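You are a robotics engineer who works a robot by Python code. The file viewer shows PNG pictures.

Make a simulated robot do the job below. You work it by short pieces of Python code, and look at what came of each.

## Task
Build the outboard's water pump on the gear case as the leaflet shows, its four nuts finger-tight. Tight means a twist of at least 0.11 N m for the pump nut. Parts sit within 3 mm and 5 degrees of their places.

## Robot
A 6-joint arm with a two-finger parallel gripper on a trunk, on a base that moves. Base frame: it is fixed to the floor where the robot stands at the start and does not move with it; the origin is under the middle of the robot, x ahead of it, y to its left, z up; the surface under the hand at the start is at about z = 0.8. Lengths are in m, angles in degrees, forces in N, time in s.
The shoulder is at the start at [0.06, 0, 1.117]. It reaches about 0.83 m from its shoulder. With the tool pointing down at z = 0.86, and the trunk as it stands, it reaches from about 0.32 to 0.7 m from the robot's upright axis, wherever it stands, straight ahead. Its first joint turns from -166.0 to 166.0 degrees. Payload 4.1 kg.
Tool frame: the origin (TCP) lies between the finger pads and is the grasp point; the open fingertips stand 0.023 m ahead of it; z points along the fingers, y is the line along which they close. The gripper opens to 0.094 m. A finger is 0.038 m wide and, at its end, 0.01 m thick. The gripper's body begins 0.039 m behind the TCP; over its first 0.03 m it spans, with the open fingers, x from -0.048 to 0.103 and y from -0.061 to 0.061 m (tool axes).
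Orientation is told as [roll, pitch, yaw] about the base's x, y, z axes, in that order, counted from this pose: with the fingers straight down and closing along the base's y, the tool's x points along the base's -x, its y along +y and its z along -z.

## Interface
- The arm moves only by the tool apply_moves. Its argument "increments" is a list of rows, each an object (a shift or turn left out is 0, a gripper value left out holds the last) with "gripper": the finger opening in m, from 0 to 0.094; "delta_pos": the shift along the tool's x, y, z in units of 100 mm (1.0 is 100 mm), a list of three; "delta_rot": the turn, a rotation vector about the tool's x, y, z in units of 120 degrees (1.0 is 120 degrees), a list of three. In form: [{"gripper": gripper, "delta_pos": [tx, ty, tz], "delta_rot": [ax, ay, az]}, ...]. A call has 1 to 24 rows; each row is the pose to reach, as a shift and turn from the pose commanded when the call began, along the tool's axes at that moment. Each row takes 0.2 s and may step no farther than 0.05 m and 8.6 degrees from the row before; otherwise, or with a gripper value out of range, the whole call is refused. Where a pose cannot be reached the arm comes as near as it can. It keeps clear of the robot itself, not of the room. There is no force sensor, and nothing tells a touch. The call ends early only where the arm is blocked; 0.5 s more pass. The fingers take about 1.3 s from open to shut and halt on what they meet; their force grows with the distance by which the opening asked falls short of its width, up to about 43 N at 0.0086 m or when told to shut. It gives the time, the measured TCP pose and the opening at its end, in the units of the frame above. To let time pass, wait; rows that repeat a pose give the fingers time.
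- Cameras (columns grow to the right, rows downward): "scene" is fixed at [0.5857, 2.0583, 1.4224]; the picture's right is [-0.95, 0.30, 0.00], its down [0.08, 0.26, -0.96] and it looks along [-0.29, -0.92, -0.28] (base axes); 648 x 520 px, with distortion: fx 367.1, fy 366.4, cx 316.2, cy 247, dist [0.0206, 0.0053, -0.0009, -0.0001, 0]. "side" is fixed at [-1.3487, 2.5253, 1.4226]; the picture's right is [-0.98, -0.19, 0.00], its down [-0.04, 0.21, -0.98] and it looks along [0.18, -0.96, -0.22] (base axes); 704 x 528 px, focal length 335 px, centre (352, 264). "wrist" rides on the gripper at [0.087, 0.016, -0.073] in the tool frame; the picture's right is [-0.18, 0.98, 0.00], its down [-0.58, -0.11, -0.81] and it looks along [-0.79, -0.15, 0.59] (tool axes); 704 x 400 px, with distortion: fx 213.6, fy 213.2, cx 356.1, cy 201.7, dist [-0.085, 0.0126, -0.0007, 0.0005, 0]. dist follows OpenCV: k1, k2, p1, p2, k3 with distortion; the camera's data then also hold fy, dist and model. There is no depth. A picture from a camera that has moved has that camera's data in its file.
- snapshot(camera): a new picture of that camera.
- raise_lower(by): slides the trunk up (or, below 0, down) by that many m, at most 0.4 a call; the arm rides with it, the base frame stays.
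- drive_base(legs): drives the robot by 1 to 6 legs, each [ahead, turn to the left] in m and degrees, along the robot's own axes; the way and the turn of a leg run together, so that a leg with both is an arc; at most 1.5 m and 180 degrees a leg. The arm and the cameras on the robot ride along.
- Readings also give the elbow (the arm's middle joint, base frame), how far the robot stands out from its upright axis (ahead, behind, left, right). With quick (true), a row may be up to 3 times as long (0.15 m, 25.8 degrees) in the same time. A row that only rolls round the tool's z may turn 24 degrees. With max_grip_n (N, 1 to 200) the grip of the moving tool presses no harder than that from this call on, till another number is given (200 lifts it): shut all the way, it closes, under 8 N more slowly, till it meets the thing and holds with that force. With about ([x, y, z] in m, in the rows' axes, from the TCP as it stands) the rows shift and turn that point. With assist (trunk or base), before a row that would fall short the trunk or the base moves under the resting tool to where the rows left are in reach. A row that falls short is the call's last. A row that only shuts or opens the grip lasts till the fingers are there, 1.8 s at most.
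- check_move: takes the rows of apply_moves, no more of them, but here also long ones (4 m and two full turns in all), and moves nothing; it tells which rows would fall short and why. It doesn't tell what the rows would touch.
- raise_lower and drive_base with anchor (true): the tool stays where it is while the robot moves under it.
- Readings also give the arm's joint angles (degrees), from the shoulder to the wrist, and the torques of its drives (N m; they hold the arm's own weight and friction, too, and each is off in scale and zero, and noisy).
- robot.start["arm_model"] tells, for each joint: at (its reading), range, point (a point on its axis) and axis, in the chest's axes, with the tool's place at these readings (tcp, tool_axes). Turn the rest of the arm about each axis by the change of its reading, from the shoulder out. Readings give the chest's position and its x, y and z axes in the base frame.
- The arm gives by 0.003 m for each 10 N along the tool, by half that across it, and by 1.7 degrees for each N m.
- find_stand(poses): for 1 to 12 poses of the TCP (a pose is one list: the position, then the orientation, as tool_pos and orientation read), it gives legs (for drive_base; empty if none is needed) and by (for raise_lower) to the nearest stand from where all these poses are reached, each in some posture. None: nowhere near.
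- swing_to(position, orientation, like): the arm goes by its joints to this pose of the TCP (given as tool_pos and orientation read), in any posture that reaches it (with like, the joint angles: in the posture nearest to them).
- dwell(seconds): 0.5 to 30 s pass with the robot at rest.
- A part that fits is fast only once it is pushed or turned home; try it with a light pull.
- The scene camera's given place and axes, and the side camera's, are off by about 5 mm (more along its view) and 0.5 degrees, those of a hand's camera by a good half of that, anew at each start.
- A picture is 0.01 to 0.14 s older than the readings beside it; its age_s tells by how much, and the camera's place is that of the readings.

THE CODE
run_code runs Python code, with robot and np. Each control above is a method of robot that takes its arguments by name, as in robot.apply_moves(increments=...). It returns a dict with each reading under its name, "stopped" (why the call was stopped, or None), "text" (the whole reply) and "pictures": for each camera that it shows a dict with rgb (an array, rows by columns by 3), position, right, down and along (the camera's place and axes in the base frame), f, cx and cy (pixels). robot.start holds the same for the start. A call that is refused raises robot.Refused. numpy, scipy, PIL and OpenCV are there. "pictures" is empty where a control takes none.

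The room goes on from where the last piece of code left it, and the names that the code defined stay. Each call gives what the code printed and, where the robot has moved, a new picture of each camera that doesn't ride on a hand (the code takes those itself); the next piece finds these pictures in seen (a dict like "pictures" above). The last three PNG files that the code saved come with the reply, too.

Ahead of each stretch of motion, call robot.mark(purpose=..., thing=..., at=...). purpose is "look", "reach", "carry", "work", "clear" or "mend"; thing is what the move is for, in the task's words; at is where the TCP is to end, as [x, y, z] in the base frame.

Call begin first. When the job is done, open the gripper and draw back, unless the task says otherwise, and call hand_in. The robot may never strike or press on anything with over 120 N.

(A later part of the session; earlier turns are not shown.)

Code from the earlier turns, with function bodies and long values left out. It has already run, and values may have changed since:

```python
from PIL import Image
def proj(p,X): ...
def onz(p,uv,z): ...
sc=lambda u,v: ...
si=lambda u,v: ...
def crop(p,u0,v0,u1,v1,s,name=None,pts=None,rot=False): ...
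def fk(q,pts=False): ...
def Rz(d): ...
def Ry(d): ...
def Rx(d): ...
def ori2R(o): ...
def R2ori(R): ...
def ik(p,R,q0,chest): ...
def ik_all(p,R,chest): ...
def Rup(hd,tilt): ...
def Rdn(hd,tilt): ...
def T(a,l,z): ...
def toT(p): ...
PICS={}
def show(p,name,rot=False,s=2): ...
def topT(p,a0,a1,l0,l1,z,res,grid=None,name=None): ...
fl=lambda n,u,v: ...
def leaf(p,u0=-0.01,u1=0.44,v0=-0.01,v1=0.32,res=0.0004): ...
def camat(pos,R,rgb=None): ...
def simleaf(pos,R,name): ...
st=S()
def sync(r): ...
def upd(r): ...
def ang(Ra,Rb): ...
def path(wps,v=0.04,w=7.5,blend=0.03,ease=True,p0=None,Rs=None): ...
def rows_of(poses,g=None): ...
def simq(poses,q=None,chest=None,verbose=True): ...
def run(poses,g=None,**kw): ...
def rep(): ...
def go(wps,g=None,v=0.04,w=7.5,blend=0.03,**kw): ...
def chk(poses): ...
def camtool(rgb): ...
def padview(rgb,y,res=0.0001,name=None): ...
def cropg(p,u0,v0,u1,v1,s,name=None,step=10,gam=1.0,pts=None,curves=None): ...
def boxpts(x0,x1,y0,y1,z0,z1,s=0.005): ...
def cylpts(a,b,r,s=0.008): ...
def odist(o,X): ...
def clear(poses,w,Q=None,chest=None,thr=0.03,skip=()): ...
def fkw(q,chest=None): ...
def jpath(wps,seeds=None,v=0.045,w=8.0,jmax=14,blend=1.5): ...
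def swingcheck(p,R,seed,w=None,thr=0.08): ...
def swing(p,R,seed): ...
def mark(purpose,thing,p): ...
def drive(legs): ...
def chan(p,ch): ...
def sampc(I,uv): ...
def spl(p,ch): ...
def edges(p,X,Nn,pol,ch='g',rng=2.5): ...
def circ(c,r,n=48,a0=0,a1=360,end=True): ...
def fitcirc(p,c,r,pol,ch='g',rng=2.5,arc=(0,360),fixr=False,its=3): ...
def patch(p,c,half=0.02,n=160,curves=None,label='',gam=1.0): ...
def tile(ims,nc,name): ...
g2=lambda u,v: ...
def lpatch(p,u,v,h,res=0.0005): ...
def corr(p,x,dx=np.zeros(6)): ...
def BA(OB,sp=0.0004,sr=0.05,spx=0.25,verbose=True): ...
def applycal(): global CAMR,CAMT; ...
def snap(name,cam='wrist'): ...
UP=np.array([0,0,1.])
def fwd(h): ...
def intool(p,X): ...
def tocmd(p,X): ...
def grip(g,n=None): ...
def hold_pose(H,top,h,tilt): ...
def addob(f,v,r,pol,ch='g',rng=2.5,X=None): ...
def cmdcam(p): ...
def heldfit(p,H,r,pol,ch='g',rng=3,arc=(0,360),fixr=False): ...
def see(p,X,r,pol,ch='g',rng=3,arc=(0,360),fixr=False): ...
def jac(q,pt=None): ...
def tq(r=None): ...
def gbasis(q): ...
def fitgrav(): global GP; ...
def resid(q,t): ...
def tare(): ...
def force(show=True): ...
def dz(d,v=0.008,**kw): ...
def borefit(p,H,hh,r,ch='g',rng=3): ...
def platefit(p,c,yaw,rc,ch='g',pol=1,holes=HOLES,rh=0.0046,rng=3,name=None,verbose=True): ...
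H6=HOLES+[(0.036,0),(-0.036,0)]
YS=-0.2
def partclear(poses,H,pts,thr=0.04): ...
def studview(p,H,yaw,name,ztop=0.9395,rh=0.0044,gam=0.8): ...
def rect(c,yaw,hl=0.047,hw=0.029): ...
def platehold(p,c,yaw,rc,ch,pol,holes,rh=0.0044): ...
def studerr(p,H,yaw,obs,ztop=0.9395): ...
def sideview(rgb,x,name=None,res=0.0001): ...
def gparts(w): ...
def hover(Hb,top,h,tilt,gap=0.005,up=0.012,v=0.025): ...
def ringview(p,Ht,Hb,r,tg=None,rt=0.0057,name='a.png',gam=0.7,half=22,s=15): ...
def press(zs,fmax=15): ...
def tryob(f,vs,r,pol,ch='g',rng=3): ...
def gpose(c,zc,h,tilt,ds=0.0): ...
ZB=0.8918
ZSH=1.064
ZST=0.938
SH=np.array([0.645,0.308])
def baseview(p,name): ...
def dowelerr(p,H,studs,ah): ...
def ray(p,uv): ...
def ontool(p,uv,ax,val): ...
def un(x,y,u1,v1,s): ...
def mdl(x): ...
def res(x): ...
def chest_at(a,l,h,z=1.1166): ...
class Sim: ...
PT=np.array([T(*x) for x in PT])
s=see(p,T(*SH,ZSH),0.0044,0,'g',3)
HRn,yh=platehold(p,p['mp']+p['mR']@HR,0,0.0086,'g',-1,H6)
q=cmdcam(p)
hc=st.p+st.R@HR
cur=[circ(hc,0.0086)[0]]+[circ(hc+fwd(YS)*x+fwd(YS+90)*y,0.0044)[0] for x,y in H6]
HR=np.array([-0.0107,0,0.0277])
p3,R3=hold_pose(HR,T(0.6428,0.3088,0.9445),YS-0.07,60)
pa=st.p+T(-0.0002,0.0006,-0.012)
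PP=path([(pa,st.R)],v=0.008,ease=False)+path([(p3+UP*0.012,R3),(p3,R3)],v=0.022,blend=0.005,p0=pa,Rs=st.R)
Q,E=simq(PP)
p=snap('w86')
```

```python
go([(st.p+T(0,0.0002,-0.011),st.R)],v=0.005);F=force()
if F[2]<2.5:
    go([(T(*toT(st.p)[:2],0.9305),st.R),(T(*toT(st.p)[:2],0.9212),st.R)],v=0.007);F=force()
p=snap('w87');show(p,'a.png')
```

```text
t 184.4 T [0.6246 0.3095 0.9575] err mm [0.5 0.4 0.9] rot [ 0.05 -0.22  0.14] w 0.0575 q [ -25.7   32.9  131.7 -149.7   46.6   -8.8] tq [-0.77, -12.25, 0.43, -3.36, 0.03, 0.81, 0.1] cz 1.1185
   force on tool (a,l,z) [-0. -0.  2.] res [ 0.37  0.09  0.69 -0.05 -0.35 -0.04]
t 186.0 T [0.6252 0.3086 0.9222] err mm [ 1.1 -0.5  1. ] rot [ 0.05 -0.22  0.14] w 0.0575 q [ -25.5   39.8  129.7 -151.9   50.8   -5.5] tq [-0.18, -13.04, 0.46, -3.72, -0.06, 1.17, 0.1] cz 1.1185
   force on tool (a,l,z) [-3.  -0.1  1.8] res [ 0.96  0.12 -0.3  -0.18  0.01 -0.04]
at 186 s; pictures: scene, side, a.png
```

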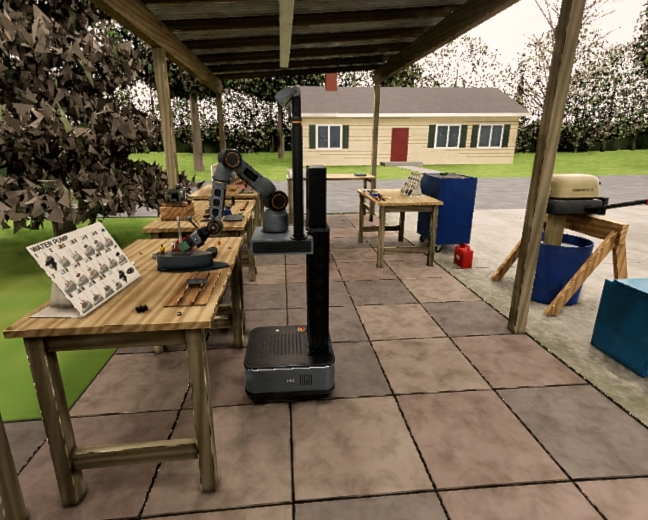

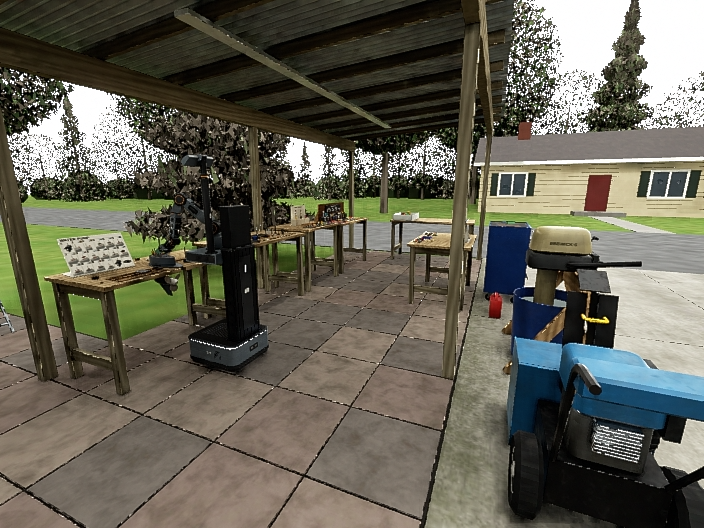

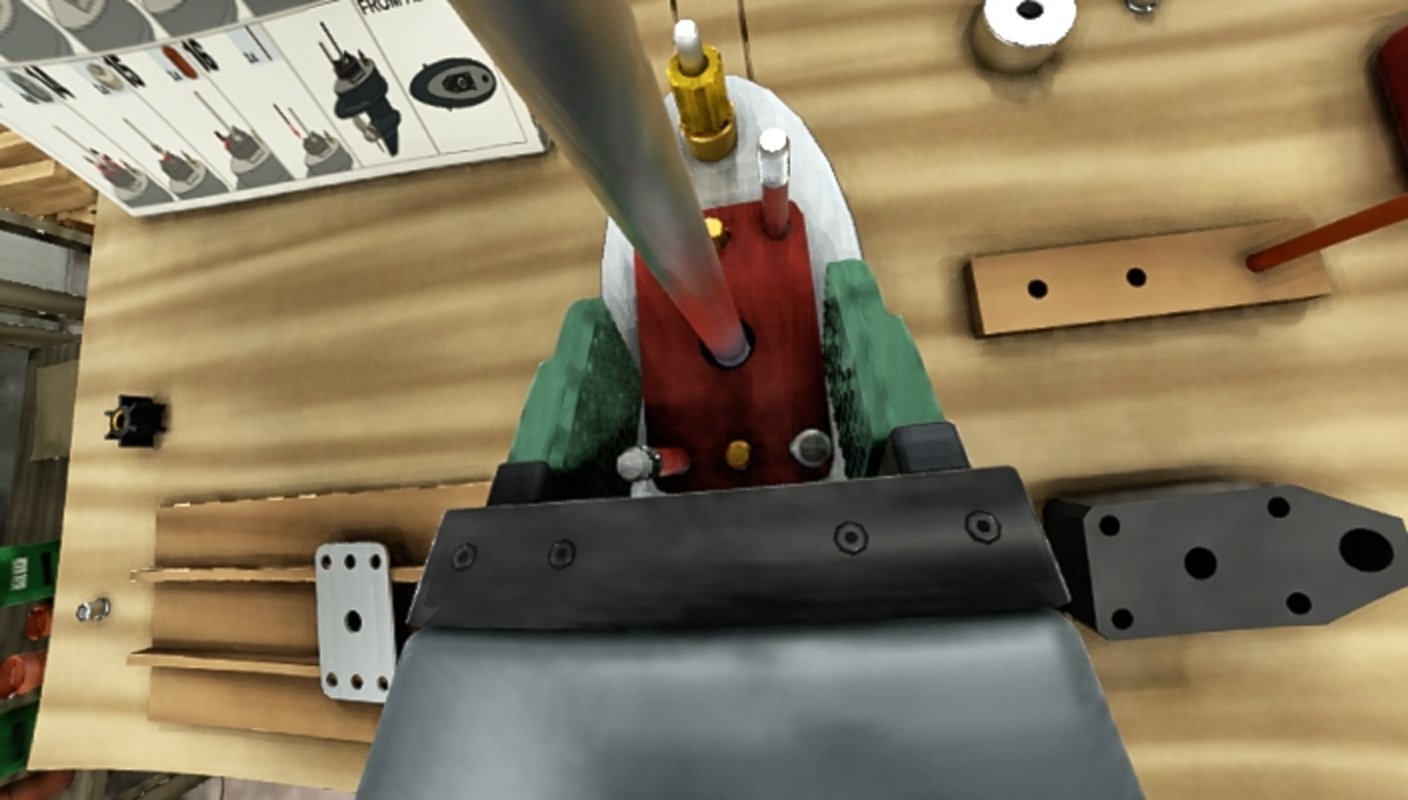

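```python
mark('clear','red gasket',st.p+UP*0.06)
grip(0.068);p=snap('w88');cropg(p,290,60,440,260,5,'b.png',step=0,gam=0.8)
WP=(0.526,0.5575)
pg,Rg=gpose(WP,0.8206-0.0055,0,60,0.008)
PP=path([(st.p+T(-0.003,0,0.05),st.R),(st.p+T(-0.045,0.02,0.075),st.R),(pg+T(0.02,-0.08,0.11),Rg),(pg+UP*0.05,Rg),(pg+UP*0.018,Rg)],v=0.036,blend=0.015)
Q,E=simq(PP);clear(PP,0.068,Q,skip=('red',))
mark('reach','wear plate',pg)
run(PP);p=snap('w89');show(p,'a.png')
c,y,s=platefit(p,T(*WP,0.8206),0.1,0.0064,'b',1,holes=H6,rh=0.0044,name='c.png')
```

```text
t 186.8 T [0.6252 0.3086 0.9221] err mm [ 1.1 -0.5  0.9] rot [ 0.05 -0.22  0.14] w 0.0678 q [ -25.5   39.8  129.7 -151.9   50.8   -5.5] tq [-0.49, -13.55, 0.41, -3.56, 0.03, 1.03, 0.07] cz 1.1185
n 13 maxerr 0.0 maxstep [6. 6. 6. 6. 3. 3.] min [ -66.   24.  104. -151.   45.  -23.] max [ -26.   57.  138. -102.   54.   -7.] end [ -66.   57.  104. -103.   54.  -21.]
clear: fing-NR 9.5@0, fing-NL 11.9@0, cam-shaft 15.1@0, fing-base 19.1@0, body-NL 23.2@0, body-NR 23.3@0, fing-shaft 24.4@2, fing-FR 29.0@0, fing-FL 29.5@0
t 190.0 T [0.5078 0.5578 0.8598] err mm [ 0.2  0.3 -1.3] rot [ 0.05 -0.22  0.27] w 0.0678 q [ -65.9   57.3  104.2 -103.6   54.   -20.8] tq [-0.36, -17.3, 0.42, -3.87, -0.3, 0.91, 0.11] cz 1.1185
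   (0, 0) [0.68 0.68] 6.75 0.14 48 
   (0.036, 0.02) [0.71 0.8 ] 4.3 0.14 48 
   (0.036, -0.02) [0.84 0.61] 4.31 0.13 48 
   (-0.036, 0.02) [0.71 0.66] 4.44 0.15 48 
   (-0.036, -0.02) [0.64 0.69] 4.44 0.11 48 
   (0.036, 0) [0.78 0.7 ] 4.32 0.11 48 
   (-0.036, 0) [0.64 0.59] 4.4 0.11 48 
plate 0.5267 0.5582 yaw 0.15 scale 1.0016 res [0.04 0.08 0.08 0.08 0.08 0.01 0.06] z if scale 1 0.8208
at 190 s; pictures: scene, side, b.png, a.png, c.png
```

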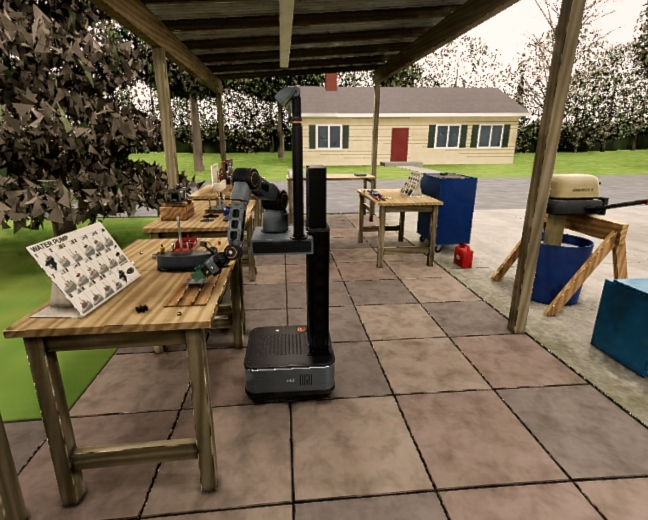

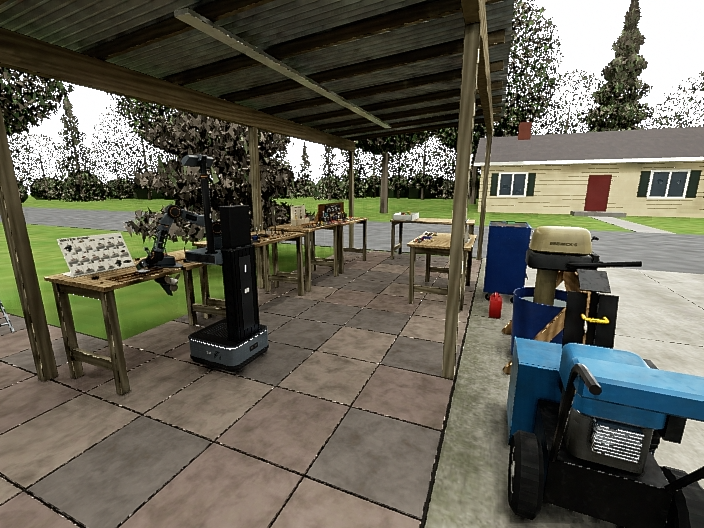

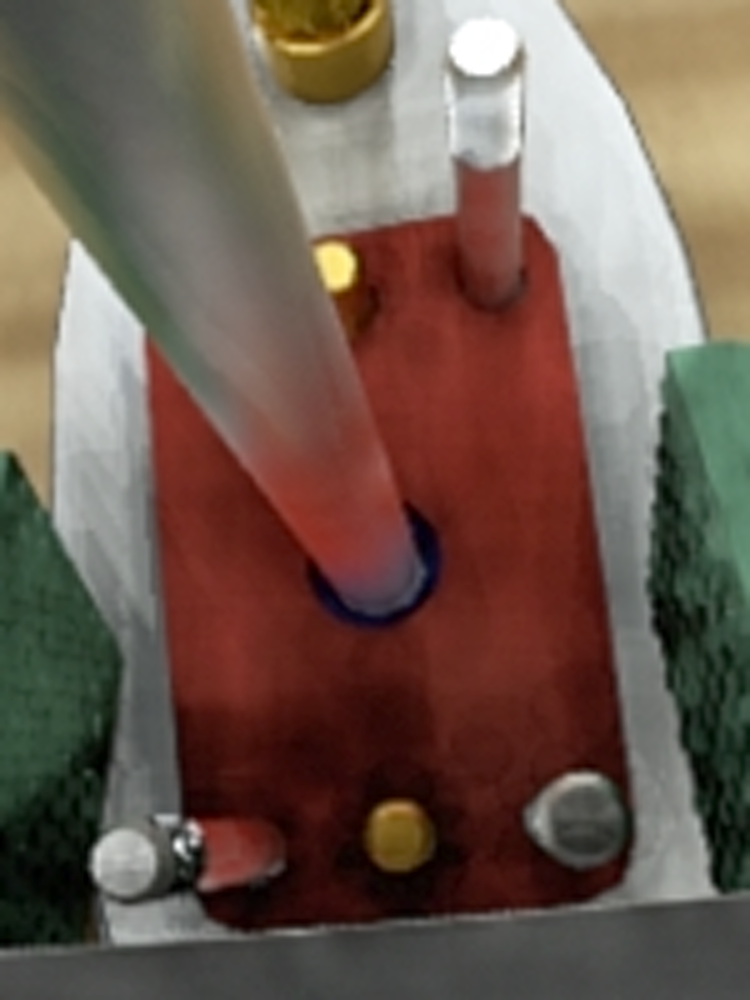

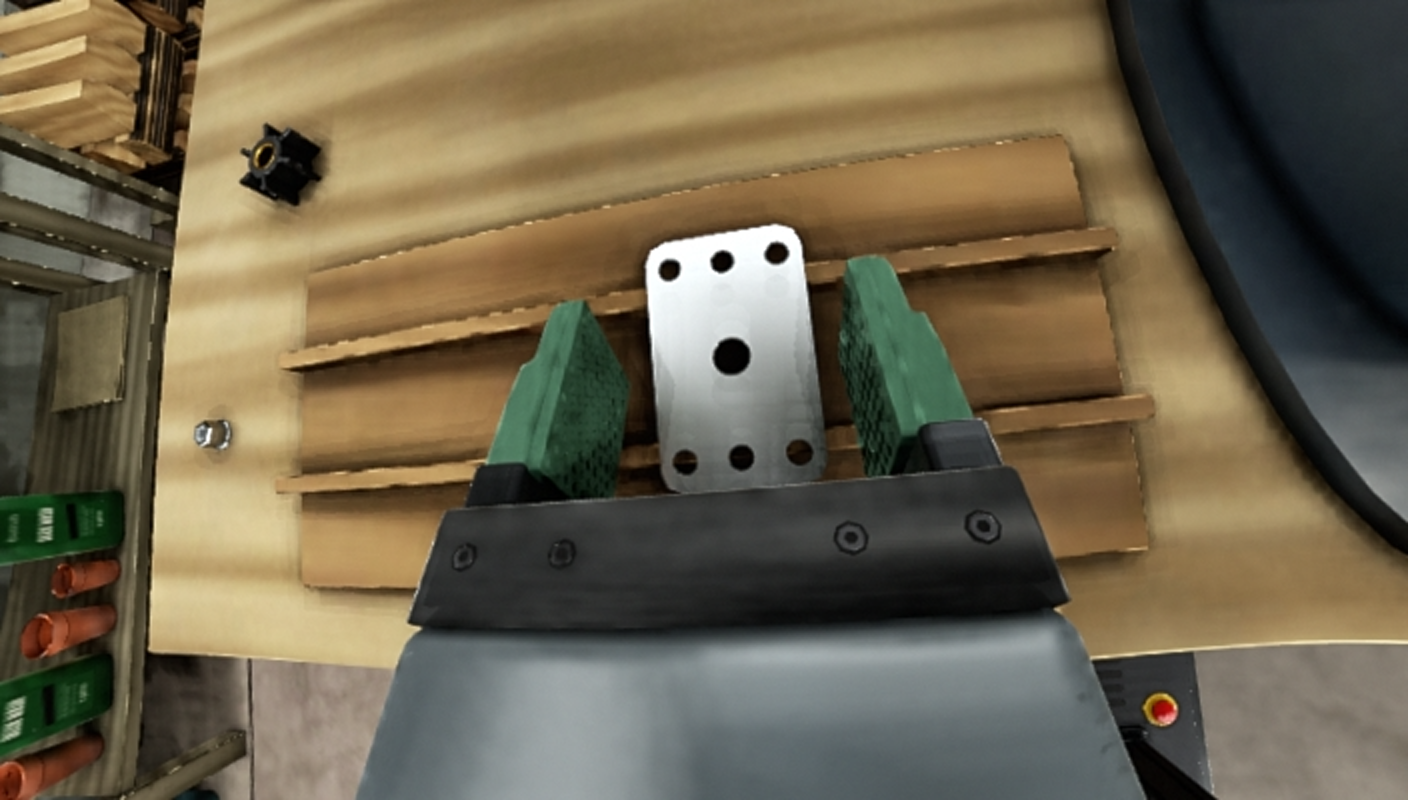

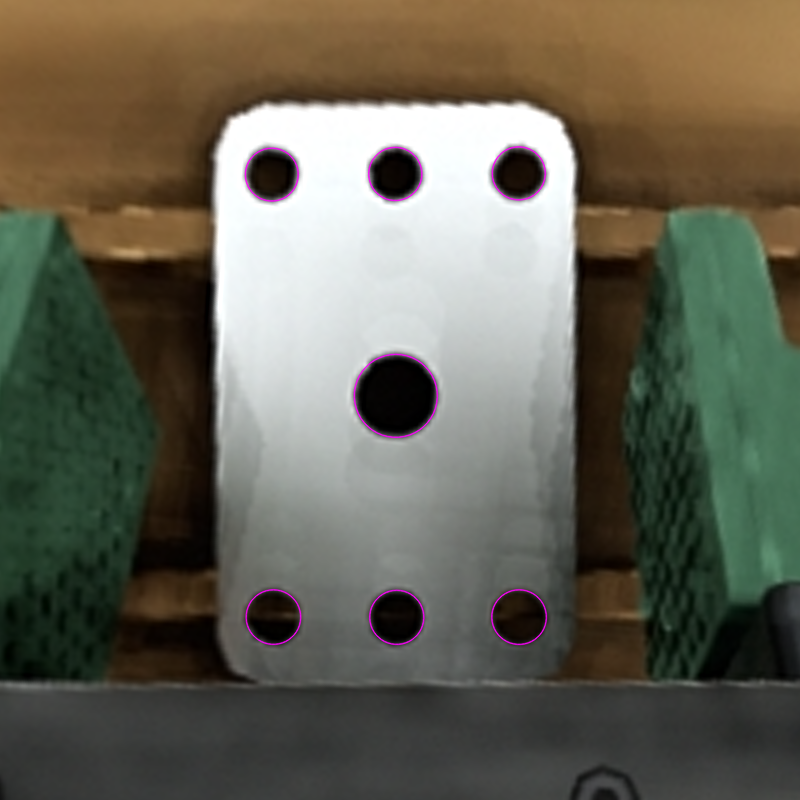

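```python
cc=toT(tocmd(p,c));print(cc)
pg,Rg=gpose((cc[0]-0.0003,cc[1]),0.8206-0.0055,0.1,60,0.007)
go([(pg,Rg)],v=0.012);grip(0.0,25)
p=snap('w90');HW,yh=platehold(p,c,y,0.0067,'b',1,H6)
p2,R2=hold_pose(HW,T(0.6427,0.3092,ZSH+0.003+0.005),YS-yh,60)
wps=[(st.p+UP*0.04,st.R),(T(0.54,0.50,1.06),R2),(p2+UP*0.022+T(-0.01,0.08,0),R2),(p2+UP*0.02,R2),(p2+UP*0.006,R2),(p2,R2)]
PP=path(wps[:-1],v=0.04,blend=0.015)+[(p2,R2)];Q,E=simq(PP);clear(PP,0.058,Q,skip=('red',));partclear(PP[1:],HW,PT)
mark('carry','wear plate',hold_pose(HW,T(0.643,0.3085,ZB+0.008),0,60)[0])
run(PP);p=snap('w91');show(p,'a.png')
q=cmdcam(p);hc=st.p+st.R@HW
cur=[circ(hc,0.0067)[0]]+[circ(hc+fwd(YS)*x+fwd(YS+90)*y,0.0044)[0] for x,y in H6]
cropg(q,305,90,425,250,7,'b.png',curves=cur,step=0)
sp=T(*toT(hc)[:2],ZSH+st.p[2]-st.mp[2])
cropg(q,345,155,385,195,20,'c.png',curves=[circ(sp,0.0044)[0],circ(sp,0.006)[0]],pts=[sp],step=5,gam=0.7)
```

```text
[0.5253 0.5582 0.8216]
t 190.8 T [0.5078 0.5578 0.8419] err mm [ 0.2 -0.4 -1.2] rot [ 0.03 -0.31  0.17] w 0.0678 q [ -65.9   60.3  102.5 -104.6   54.3  -19.2] tq [-0.63, -17.22, 0.34, -4.11, -0.1, 0.9, 0.02] cz 1.1185
t 191.7 T [0.5078 0.5581 0.8419] err mm [ 0.2 -0.1 -1.2] rot [ 0.03 -0.31  0.17] w 0.0576 q [ -65.9   60.3  102.4 -104.5   54.3  -19.3] tq [-0.81, -16.94, 0.38, -4.06, -0.24, 0.87, 0.1] cz 1.1185
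plate 0.5272 0.5568 yaw 0.2 scale 0.9937 res [0.09 0.05 0.01 0.27 0.14 0.07 0.08] z if scale 1 0.8198
plate 0.5274 0.5568 yaw 0.19 scale 1.0001 res [0.09 0.06 0.01 0.28 0.14 0.07 0.08] z if scale 1 0.8198
H [-0.0101 -0.      0.0263] yaw in hand 0.06451157354909055
n 14 maxerr 0.0 maxstep [ 6.  7.  4. 10.  4.  6.] min [ -66.    7.  104. -129.   27.  -51.] max [-26.  57. 132. -96.  54. -21.] end [ -26.    9.  132. -129.   28.  -35.]
clear: fing-shaft 24.4@13
part: {'shaft': (np.float64(5.0), 12)}
t 194.8 T [0.6255 0.308  1.0956] err mm [ 0.6 -1.2  1.7] rot [ 0.01 -0.21  0.05] w 0.0576 q [ -25.4    8.6  131.8 -128.6   27.7  -34.9] tq [-1.1, -10.3, 0.36, -7.33, -0.19, 1.01, 0.05] cz 1.1185
at 195 s; pictures: scene, side, a.png, b.png, c.png
```

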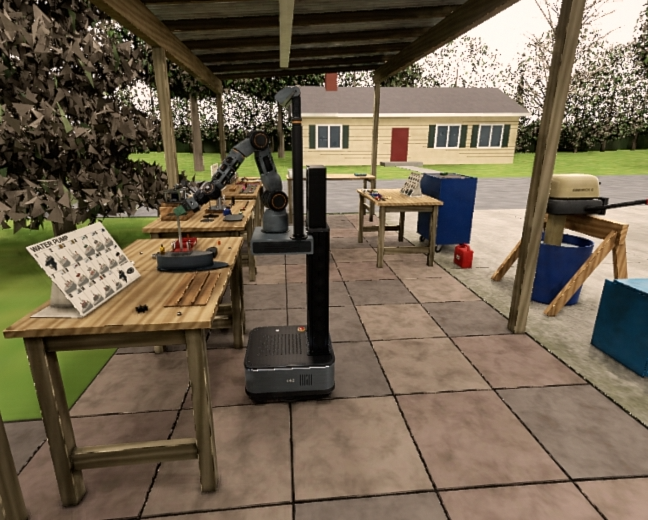

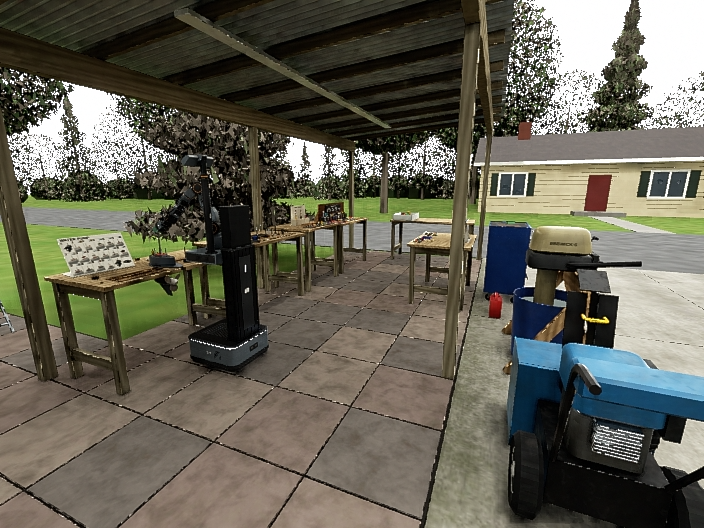

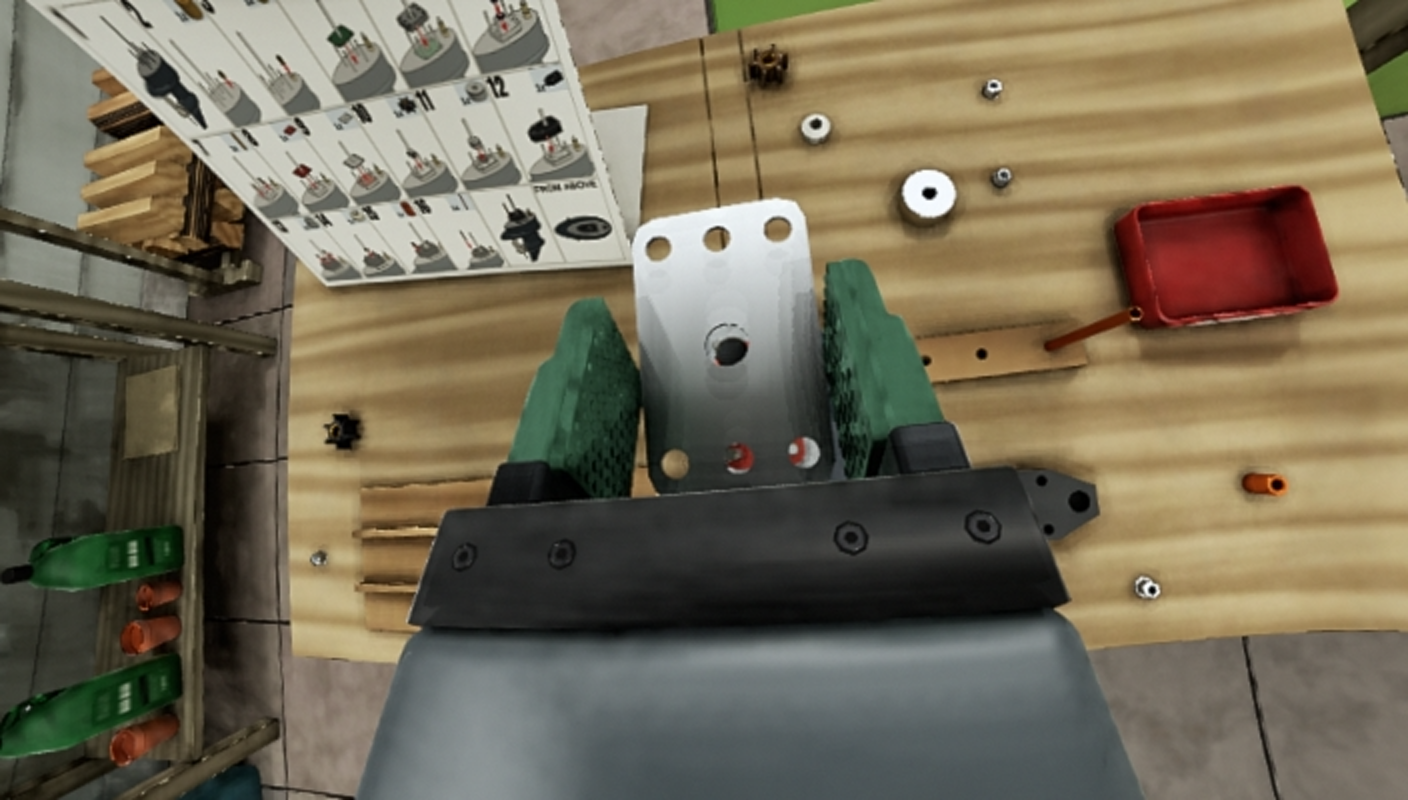

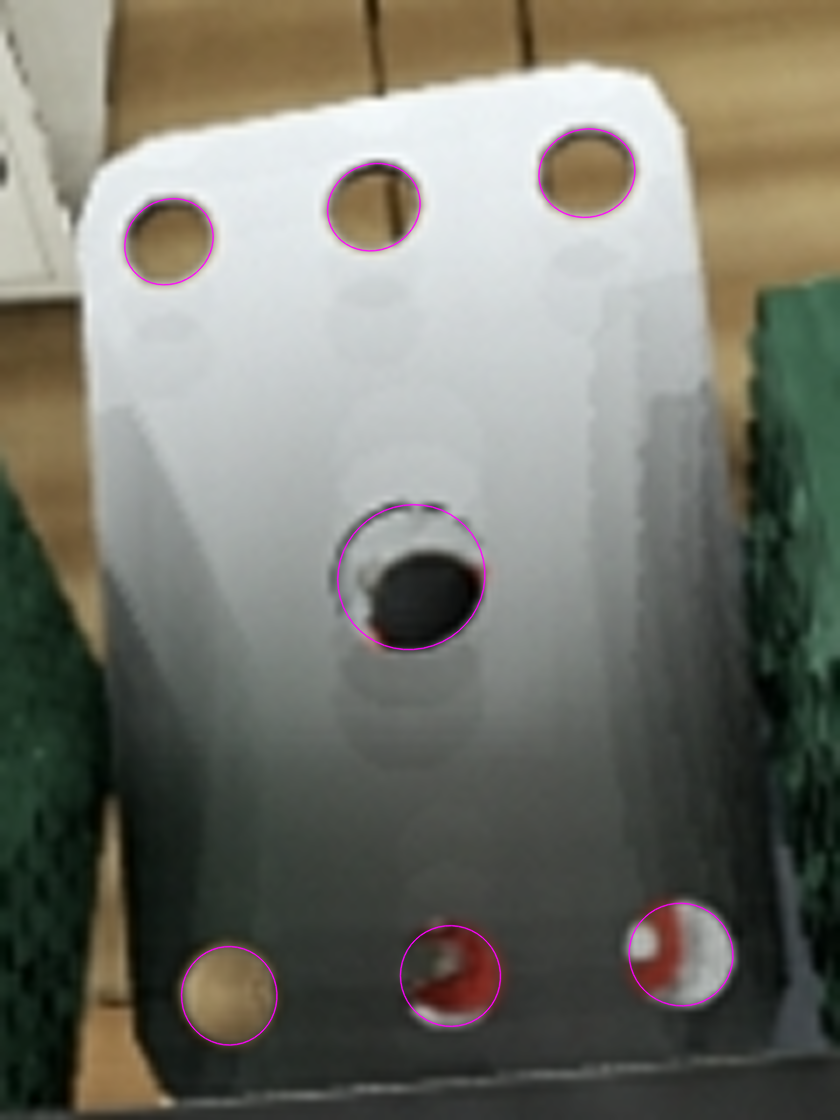

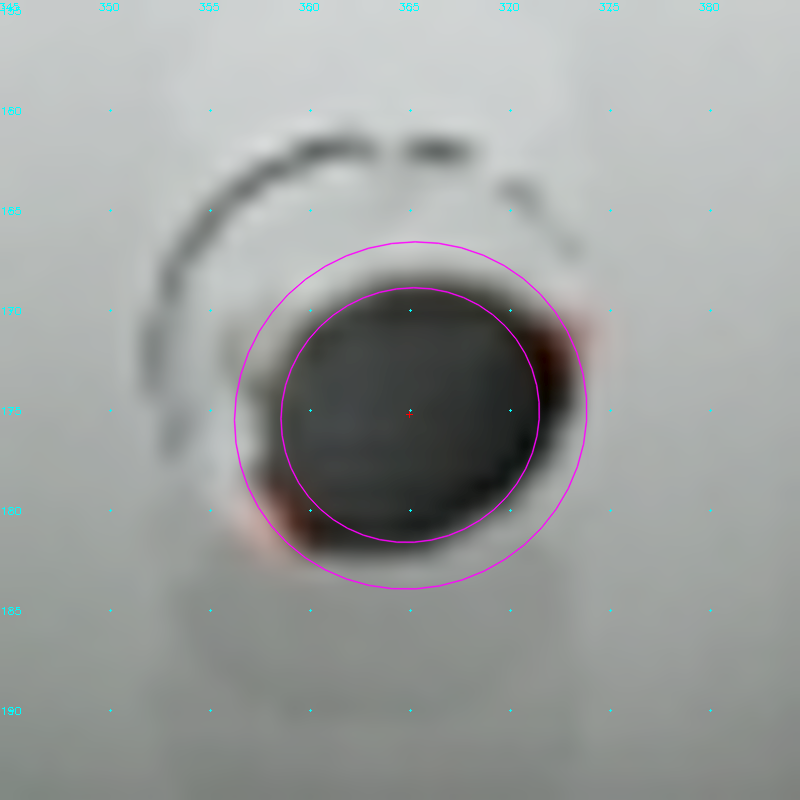

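```python
c_,rr,e_,n=fitcirc(q,onz(q,(366.1,176.6),sp[2]),0.00585,1,'g',2,arc=(-20,110),fixr=True);print(toT(c_-sp)*1000,e_,n, toT(onz(q,(366.1,176.6),sp[2])-sp)*1000)
e=onz(q,(366.1,176.6),sp[2])-sp
tare()
pa=st.p+e-UP*0.003
run([(pa,st.R),(pa-UP*0.004,st.R),(pa-UP*0.008,st.R),(pa-UP*0.012,st.R)]);F=force()
p=snap('w92');q=cmdcam(p);hc=st.p+st.R@HW
cur=[circ(hc,0.0067)[0]]+[circ(hc+fwd(YS)*x+fwd(YS+90)*y,0.0044)[0] for x,y in H6]
cropg(q,305,90,425,250,7,'b.png',curves=cur,step=0)
```

```text
[-1.0474 -0.4358  0.    ] 0.14629525993655101 48 [-1.04   -0.6583  0.    ]
t 196.0 T [0.625  0.3067 1.0784] err mm [ 1.1 -1.9 -0.5] rot [-0.04 -0.2  -0.04] w 0.0576 q [ -25.4   11.1  132.5 -133.1   29.7  -29.8] tq [-0.45, -10.41, 0.43, -6.82, -0.24, 1.08, 0.1] cz 1.1185
   force on tool (a,l,z) [-1.7  0.4  1.1] res [ 0.65  0.26  0.2  -0.07  0.02  0.05]
at 196 s; pictures: scene, side, b.png
```

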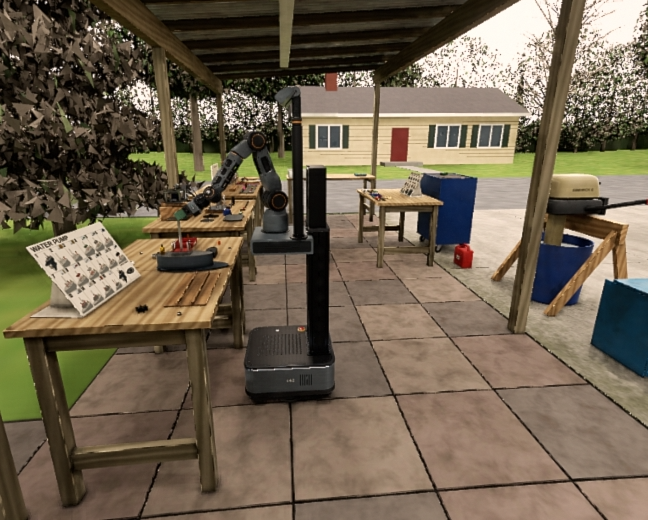

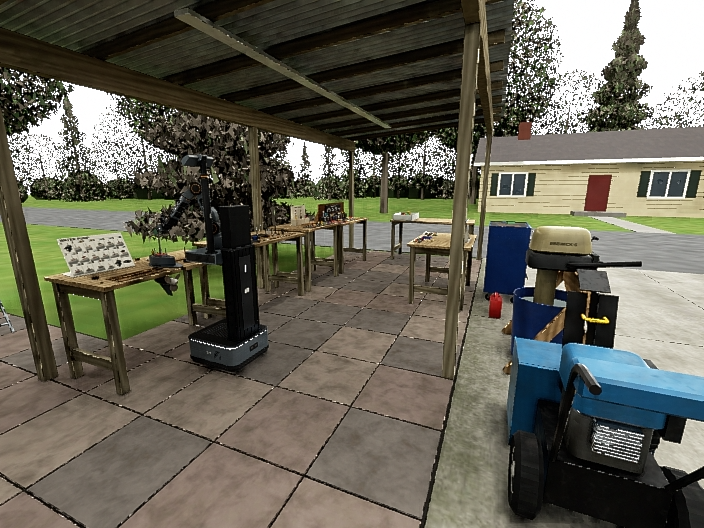

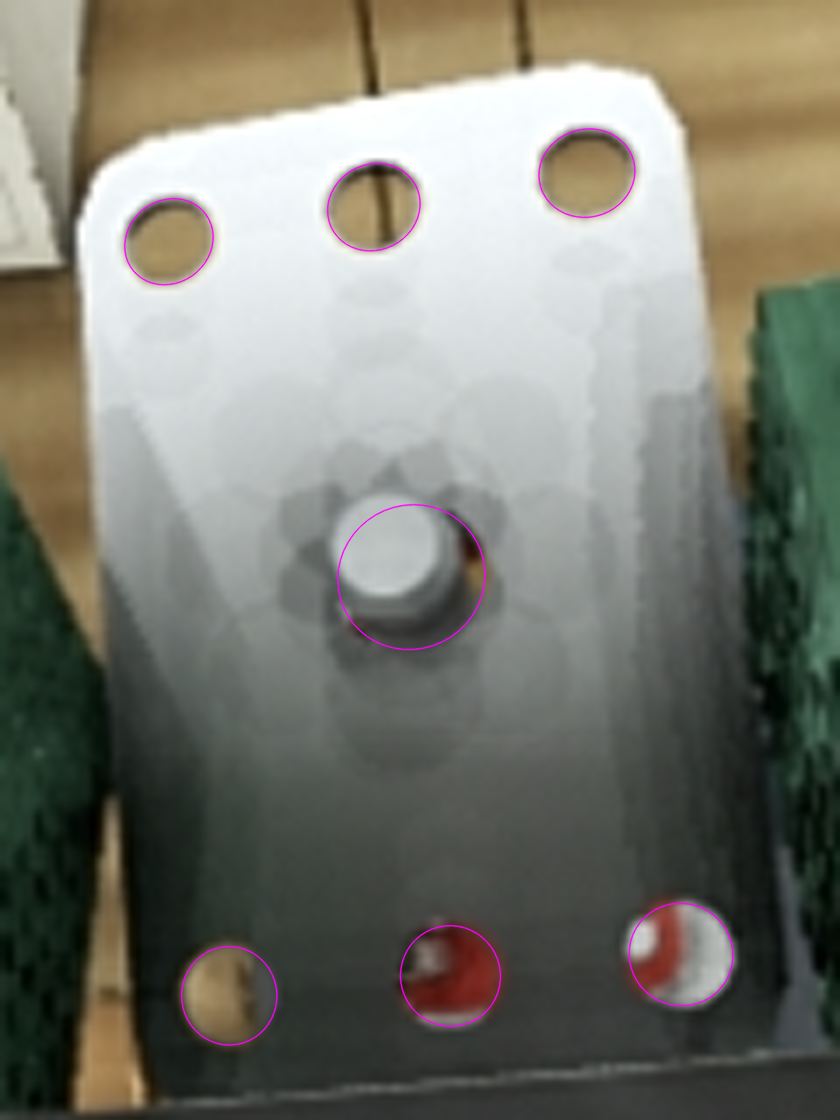

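```python
p3,R3=hold_pose(HW,T(0.6428,0.3090,0.9445),YS-0.07,60)
pm=p3.copy();pm[2]=st.p[2]-0.02
go([(pm,R3),(p3+UP*0.012,R3),(p3,R3)],v=0.022,blend=0.005);tare();p=snap('w93');studview(p,HW,YS,'b.png',ztop=ZST)
q=cmdcam(p);hc=st.p+st.R@HW
cur=[circ(hc,0.0067)[0]]+[circ(hc+fwd(YS)*x+fwd(YS+90)*y,0.0044)[0] for x,y in H6]
cropg(q,305,90,425,250,6,'a.png',curves=cur,step=0)
```

```text
t 197.8 T [0.6256 0.3095 0.965 ] err mm [ 0.5  0.4 -1.4] rot [ 0.05 -0.22  0.14] w 0.0576 q [ -25.6   31.3  132.  -149.1   45.5   -9.6] tq [-0.81, -12.22, 0.33, -4.08, -0.12, 1.01, 0.12] cz 1.1185
at 198 s; pictures: scene, side, b.png, a.png
```

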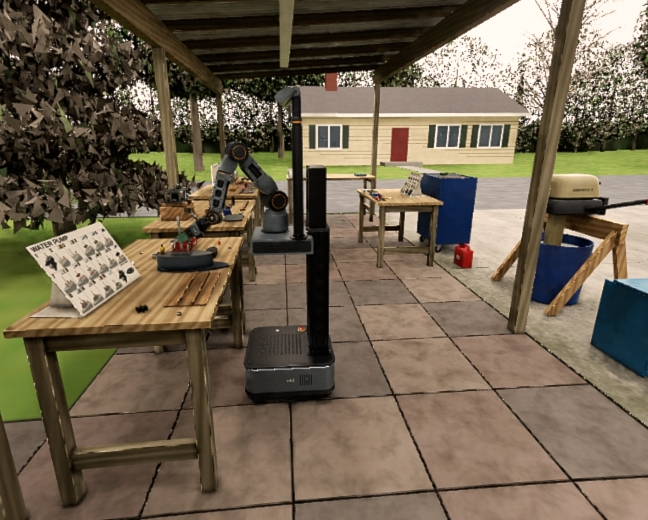

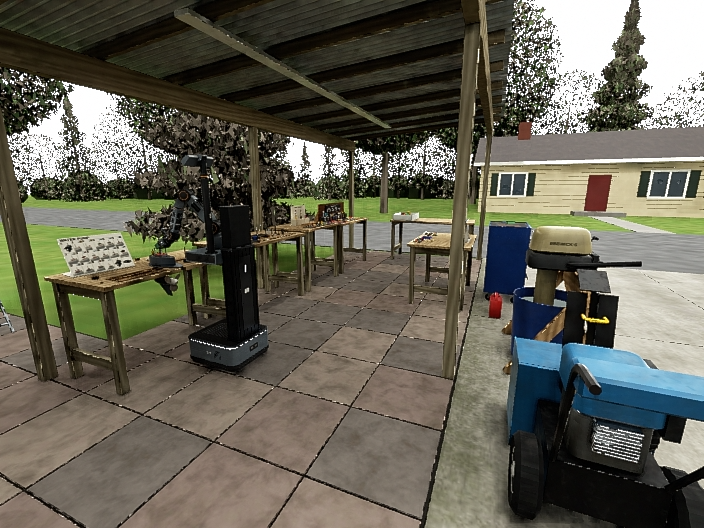

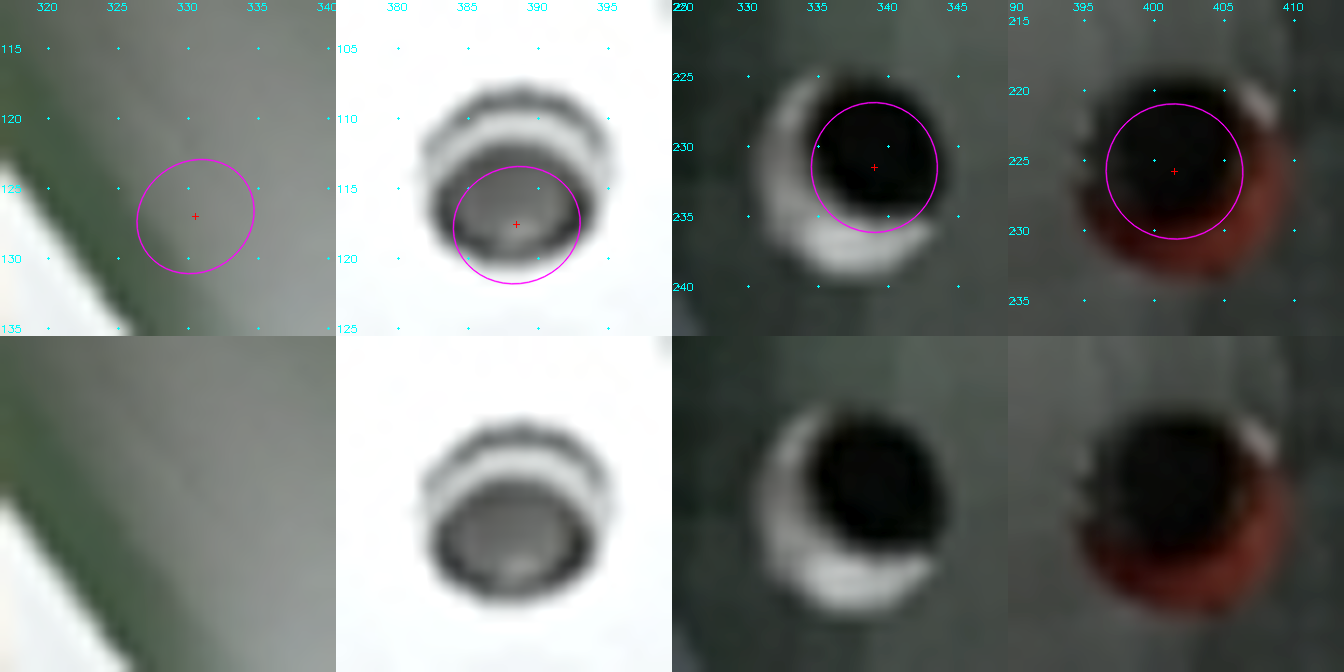

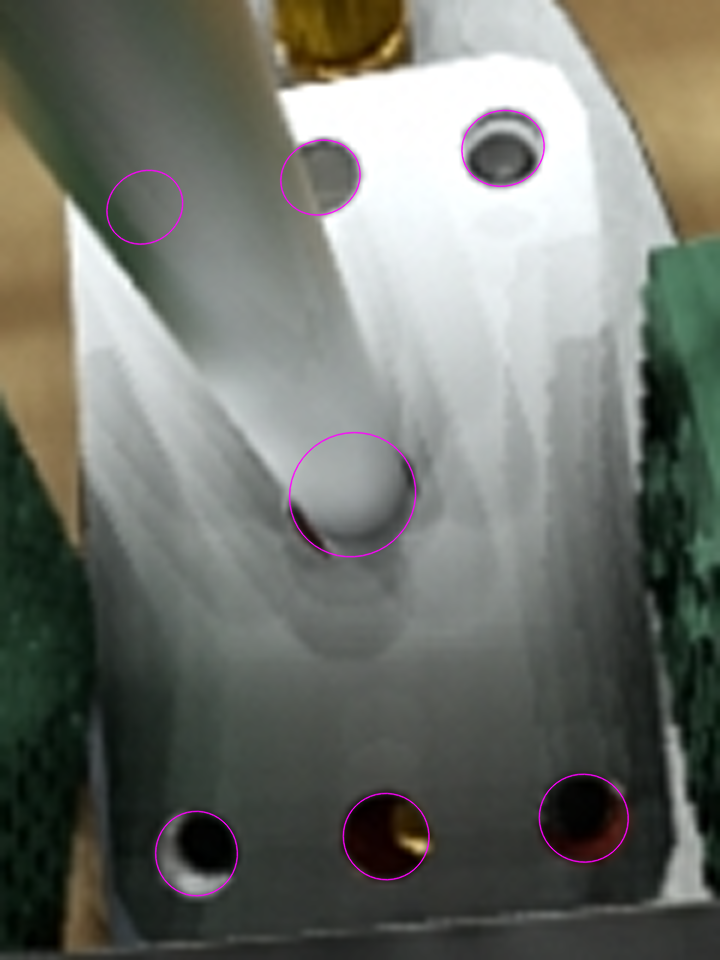

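```python
e=studerr(p,HW,YS,[((0.036,-0.02),(388.1,116.3)),((-0.036,0.02),(339.2,229.7)),((-0.036,-0.02),(401.2,223.8))],ztop=ZST)
e=e*0.85
go([(st.p+e-UP*0.0015,st.R),(st.p+e-UP*0.011,st.R)],v=0.004,blend=0.0);F=force()
if F[2]<3:
    go([(T(*toT(st.p)[:2],0.9325),st.R),(T(*toT(st.p)[:2],0.9232),st.R)],v=0.007);F=force()
p=snap('w94');show(p,'a.png')
```

```text
(0.036, -0.02) [1.053  0.0751]
(-0.036, 0.02) [ 1.1158 -0.2507]
(-0.036, -0.02) [ 1.2112 -0.0241]
t 199.0 T [0.626  0.3088 0.9565] err mm [-0.1 -0.2  1.1] rot [ 0.08 -0.12  0.04] w 0.0576 q [ -25.5   33.2  131.3 -149.8   46.3   -8.8] tq [-0.67, -12.65, 0.48, -4.84, 0.0, 1.23, 0.06] cz 1.1185
   force on tool (a,l,z) [-1.9  0.4 -0.3] res [ 0.14 -0.16 -0.91  0.11  0.22 -0.06]
t 200.5 T [0.6262 0.3084 0.9226] err mm [ 0.1 -0.6 -0.6] rot [ 0.08 -0.12  0.14] w 0.0576 q [ -25.4   39.6  129.6 -151.9   50.4   -5.7] tq [-0.52, -14.22, 0.32, -4.1, -0.04, 1.23, 0.1] cz 1.1185
   force on tool (a,l,z) [-1.6  0.2 -0.7] res [ 0.29 -0.99 -0.78  0.03  0.21 -0.02]
at 201 s; pictures: scene, side, a.png
```

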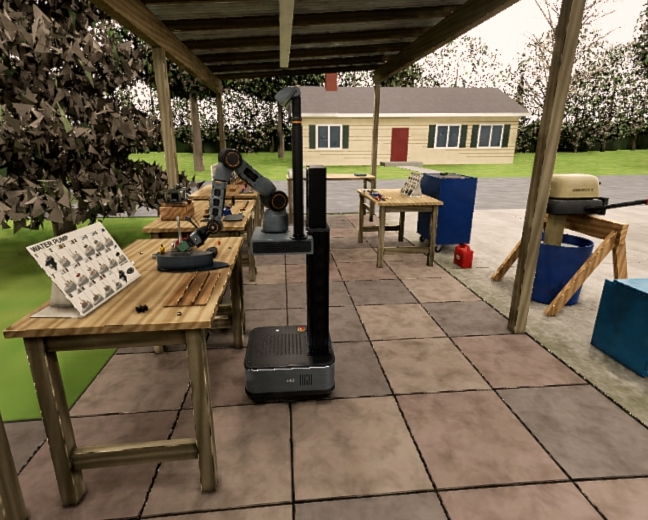

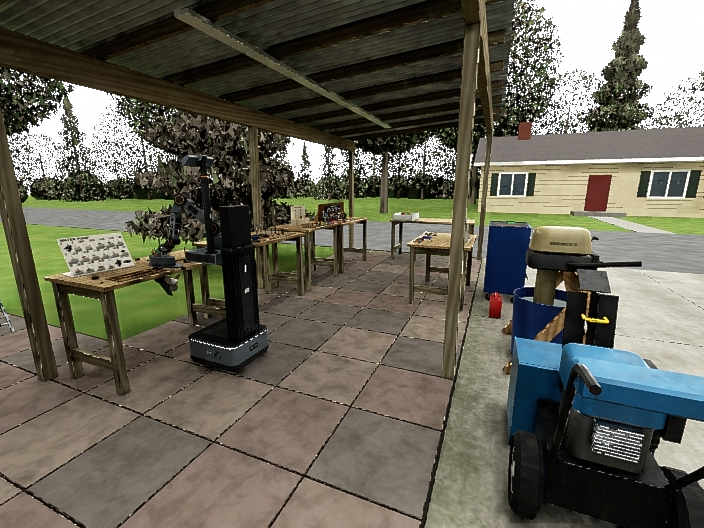

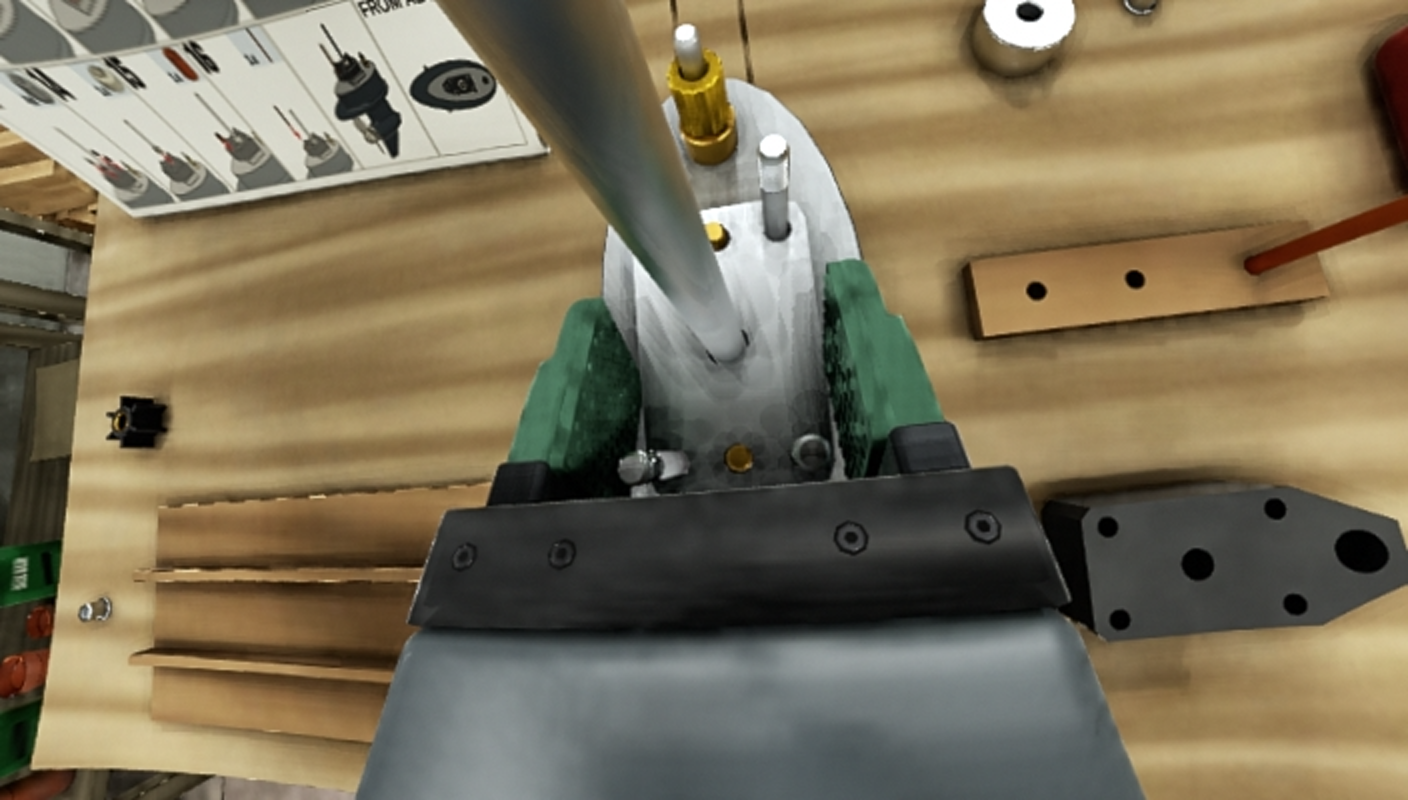

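```python
mark('clear','wear plate',st.p+UP*0.06)
grip(0.068);p=snap('w95');cropg(p,290,60,440,260,5,'b.png',step=0,gam=0.8)
IM=(0.674,0.8035)
ims=[]
for nm in ['w83','w89']:
    q=PICS[nm];u,v=np.round(proj(q,T(*IM,0.81))).astype(int)
    ims.append(cropg(q,u-30,v-30,u+30,v+30,11,step=10,gam=0.5))
Image.fromarray(np.hstack(ims)).save('a.png')
tile([patch(PICS[nm],T(*IM,0.8175),0.035,600,[]) for nm in ['w83','w89']],2,'c.png')
```

```text
t 201.3 T [0.6262 0.3086 0.9229] err mm [ 0.2 -0.4 -0.3] rot [ 0.08 -0.12  0.14] w 0.0673 q [ -25.5   39.6  129.6 -151.8   50.4   -5.8] tq [-0.63, -13.63, 0.43, -3.53, 0.01, 1.08, 0.09] cz 1.1185
at 201 s; pictures: scene, side, b.png, a.png, c.png
```

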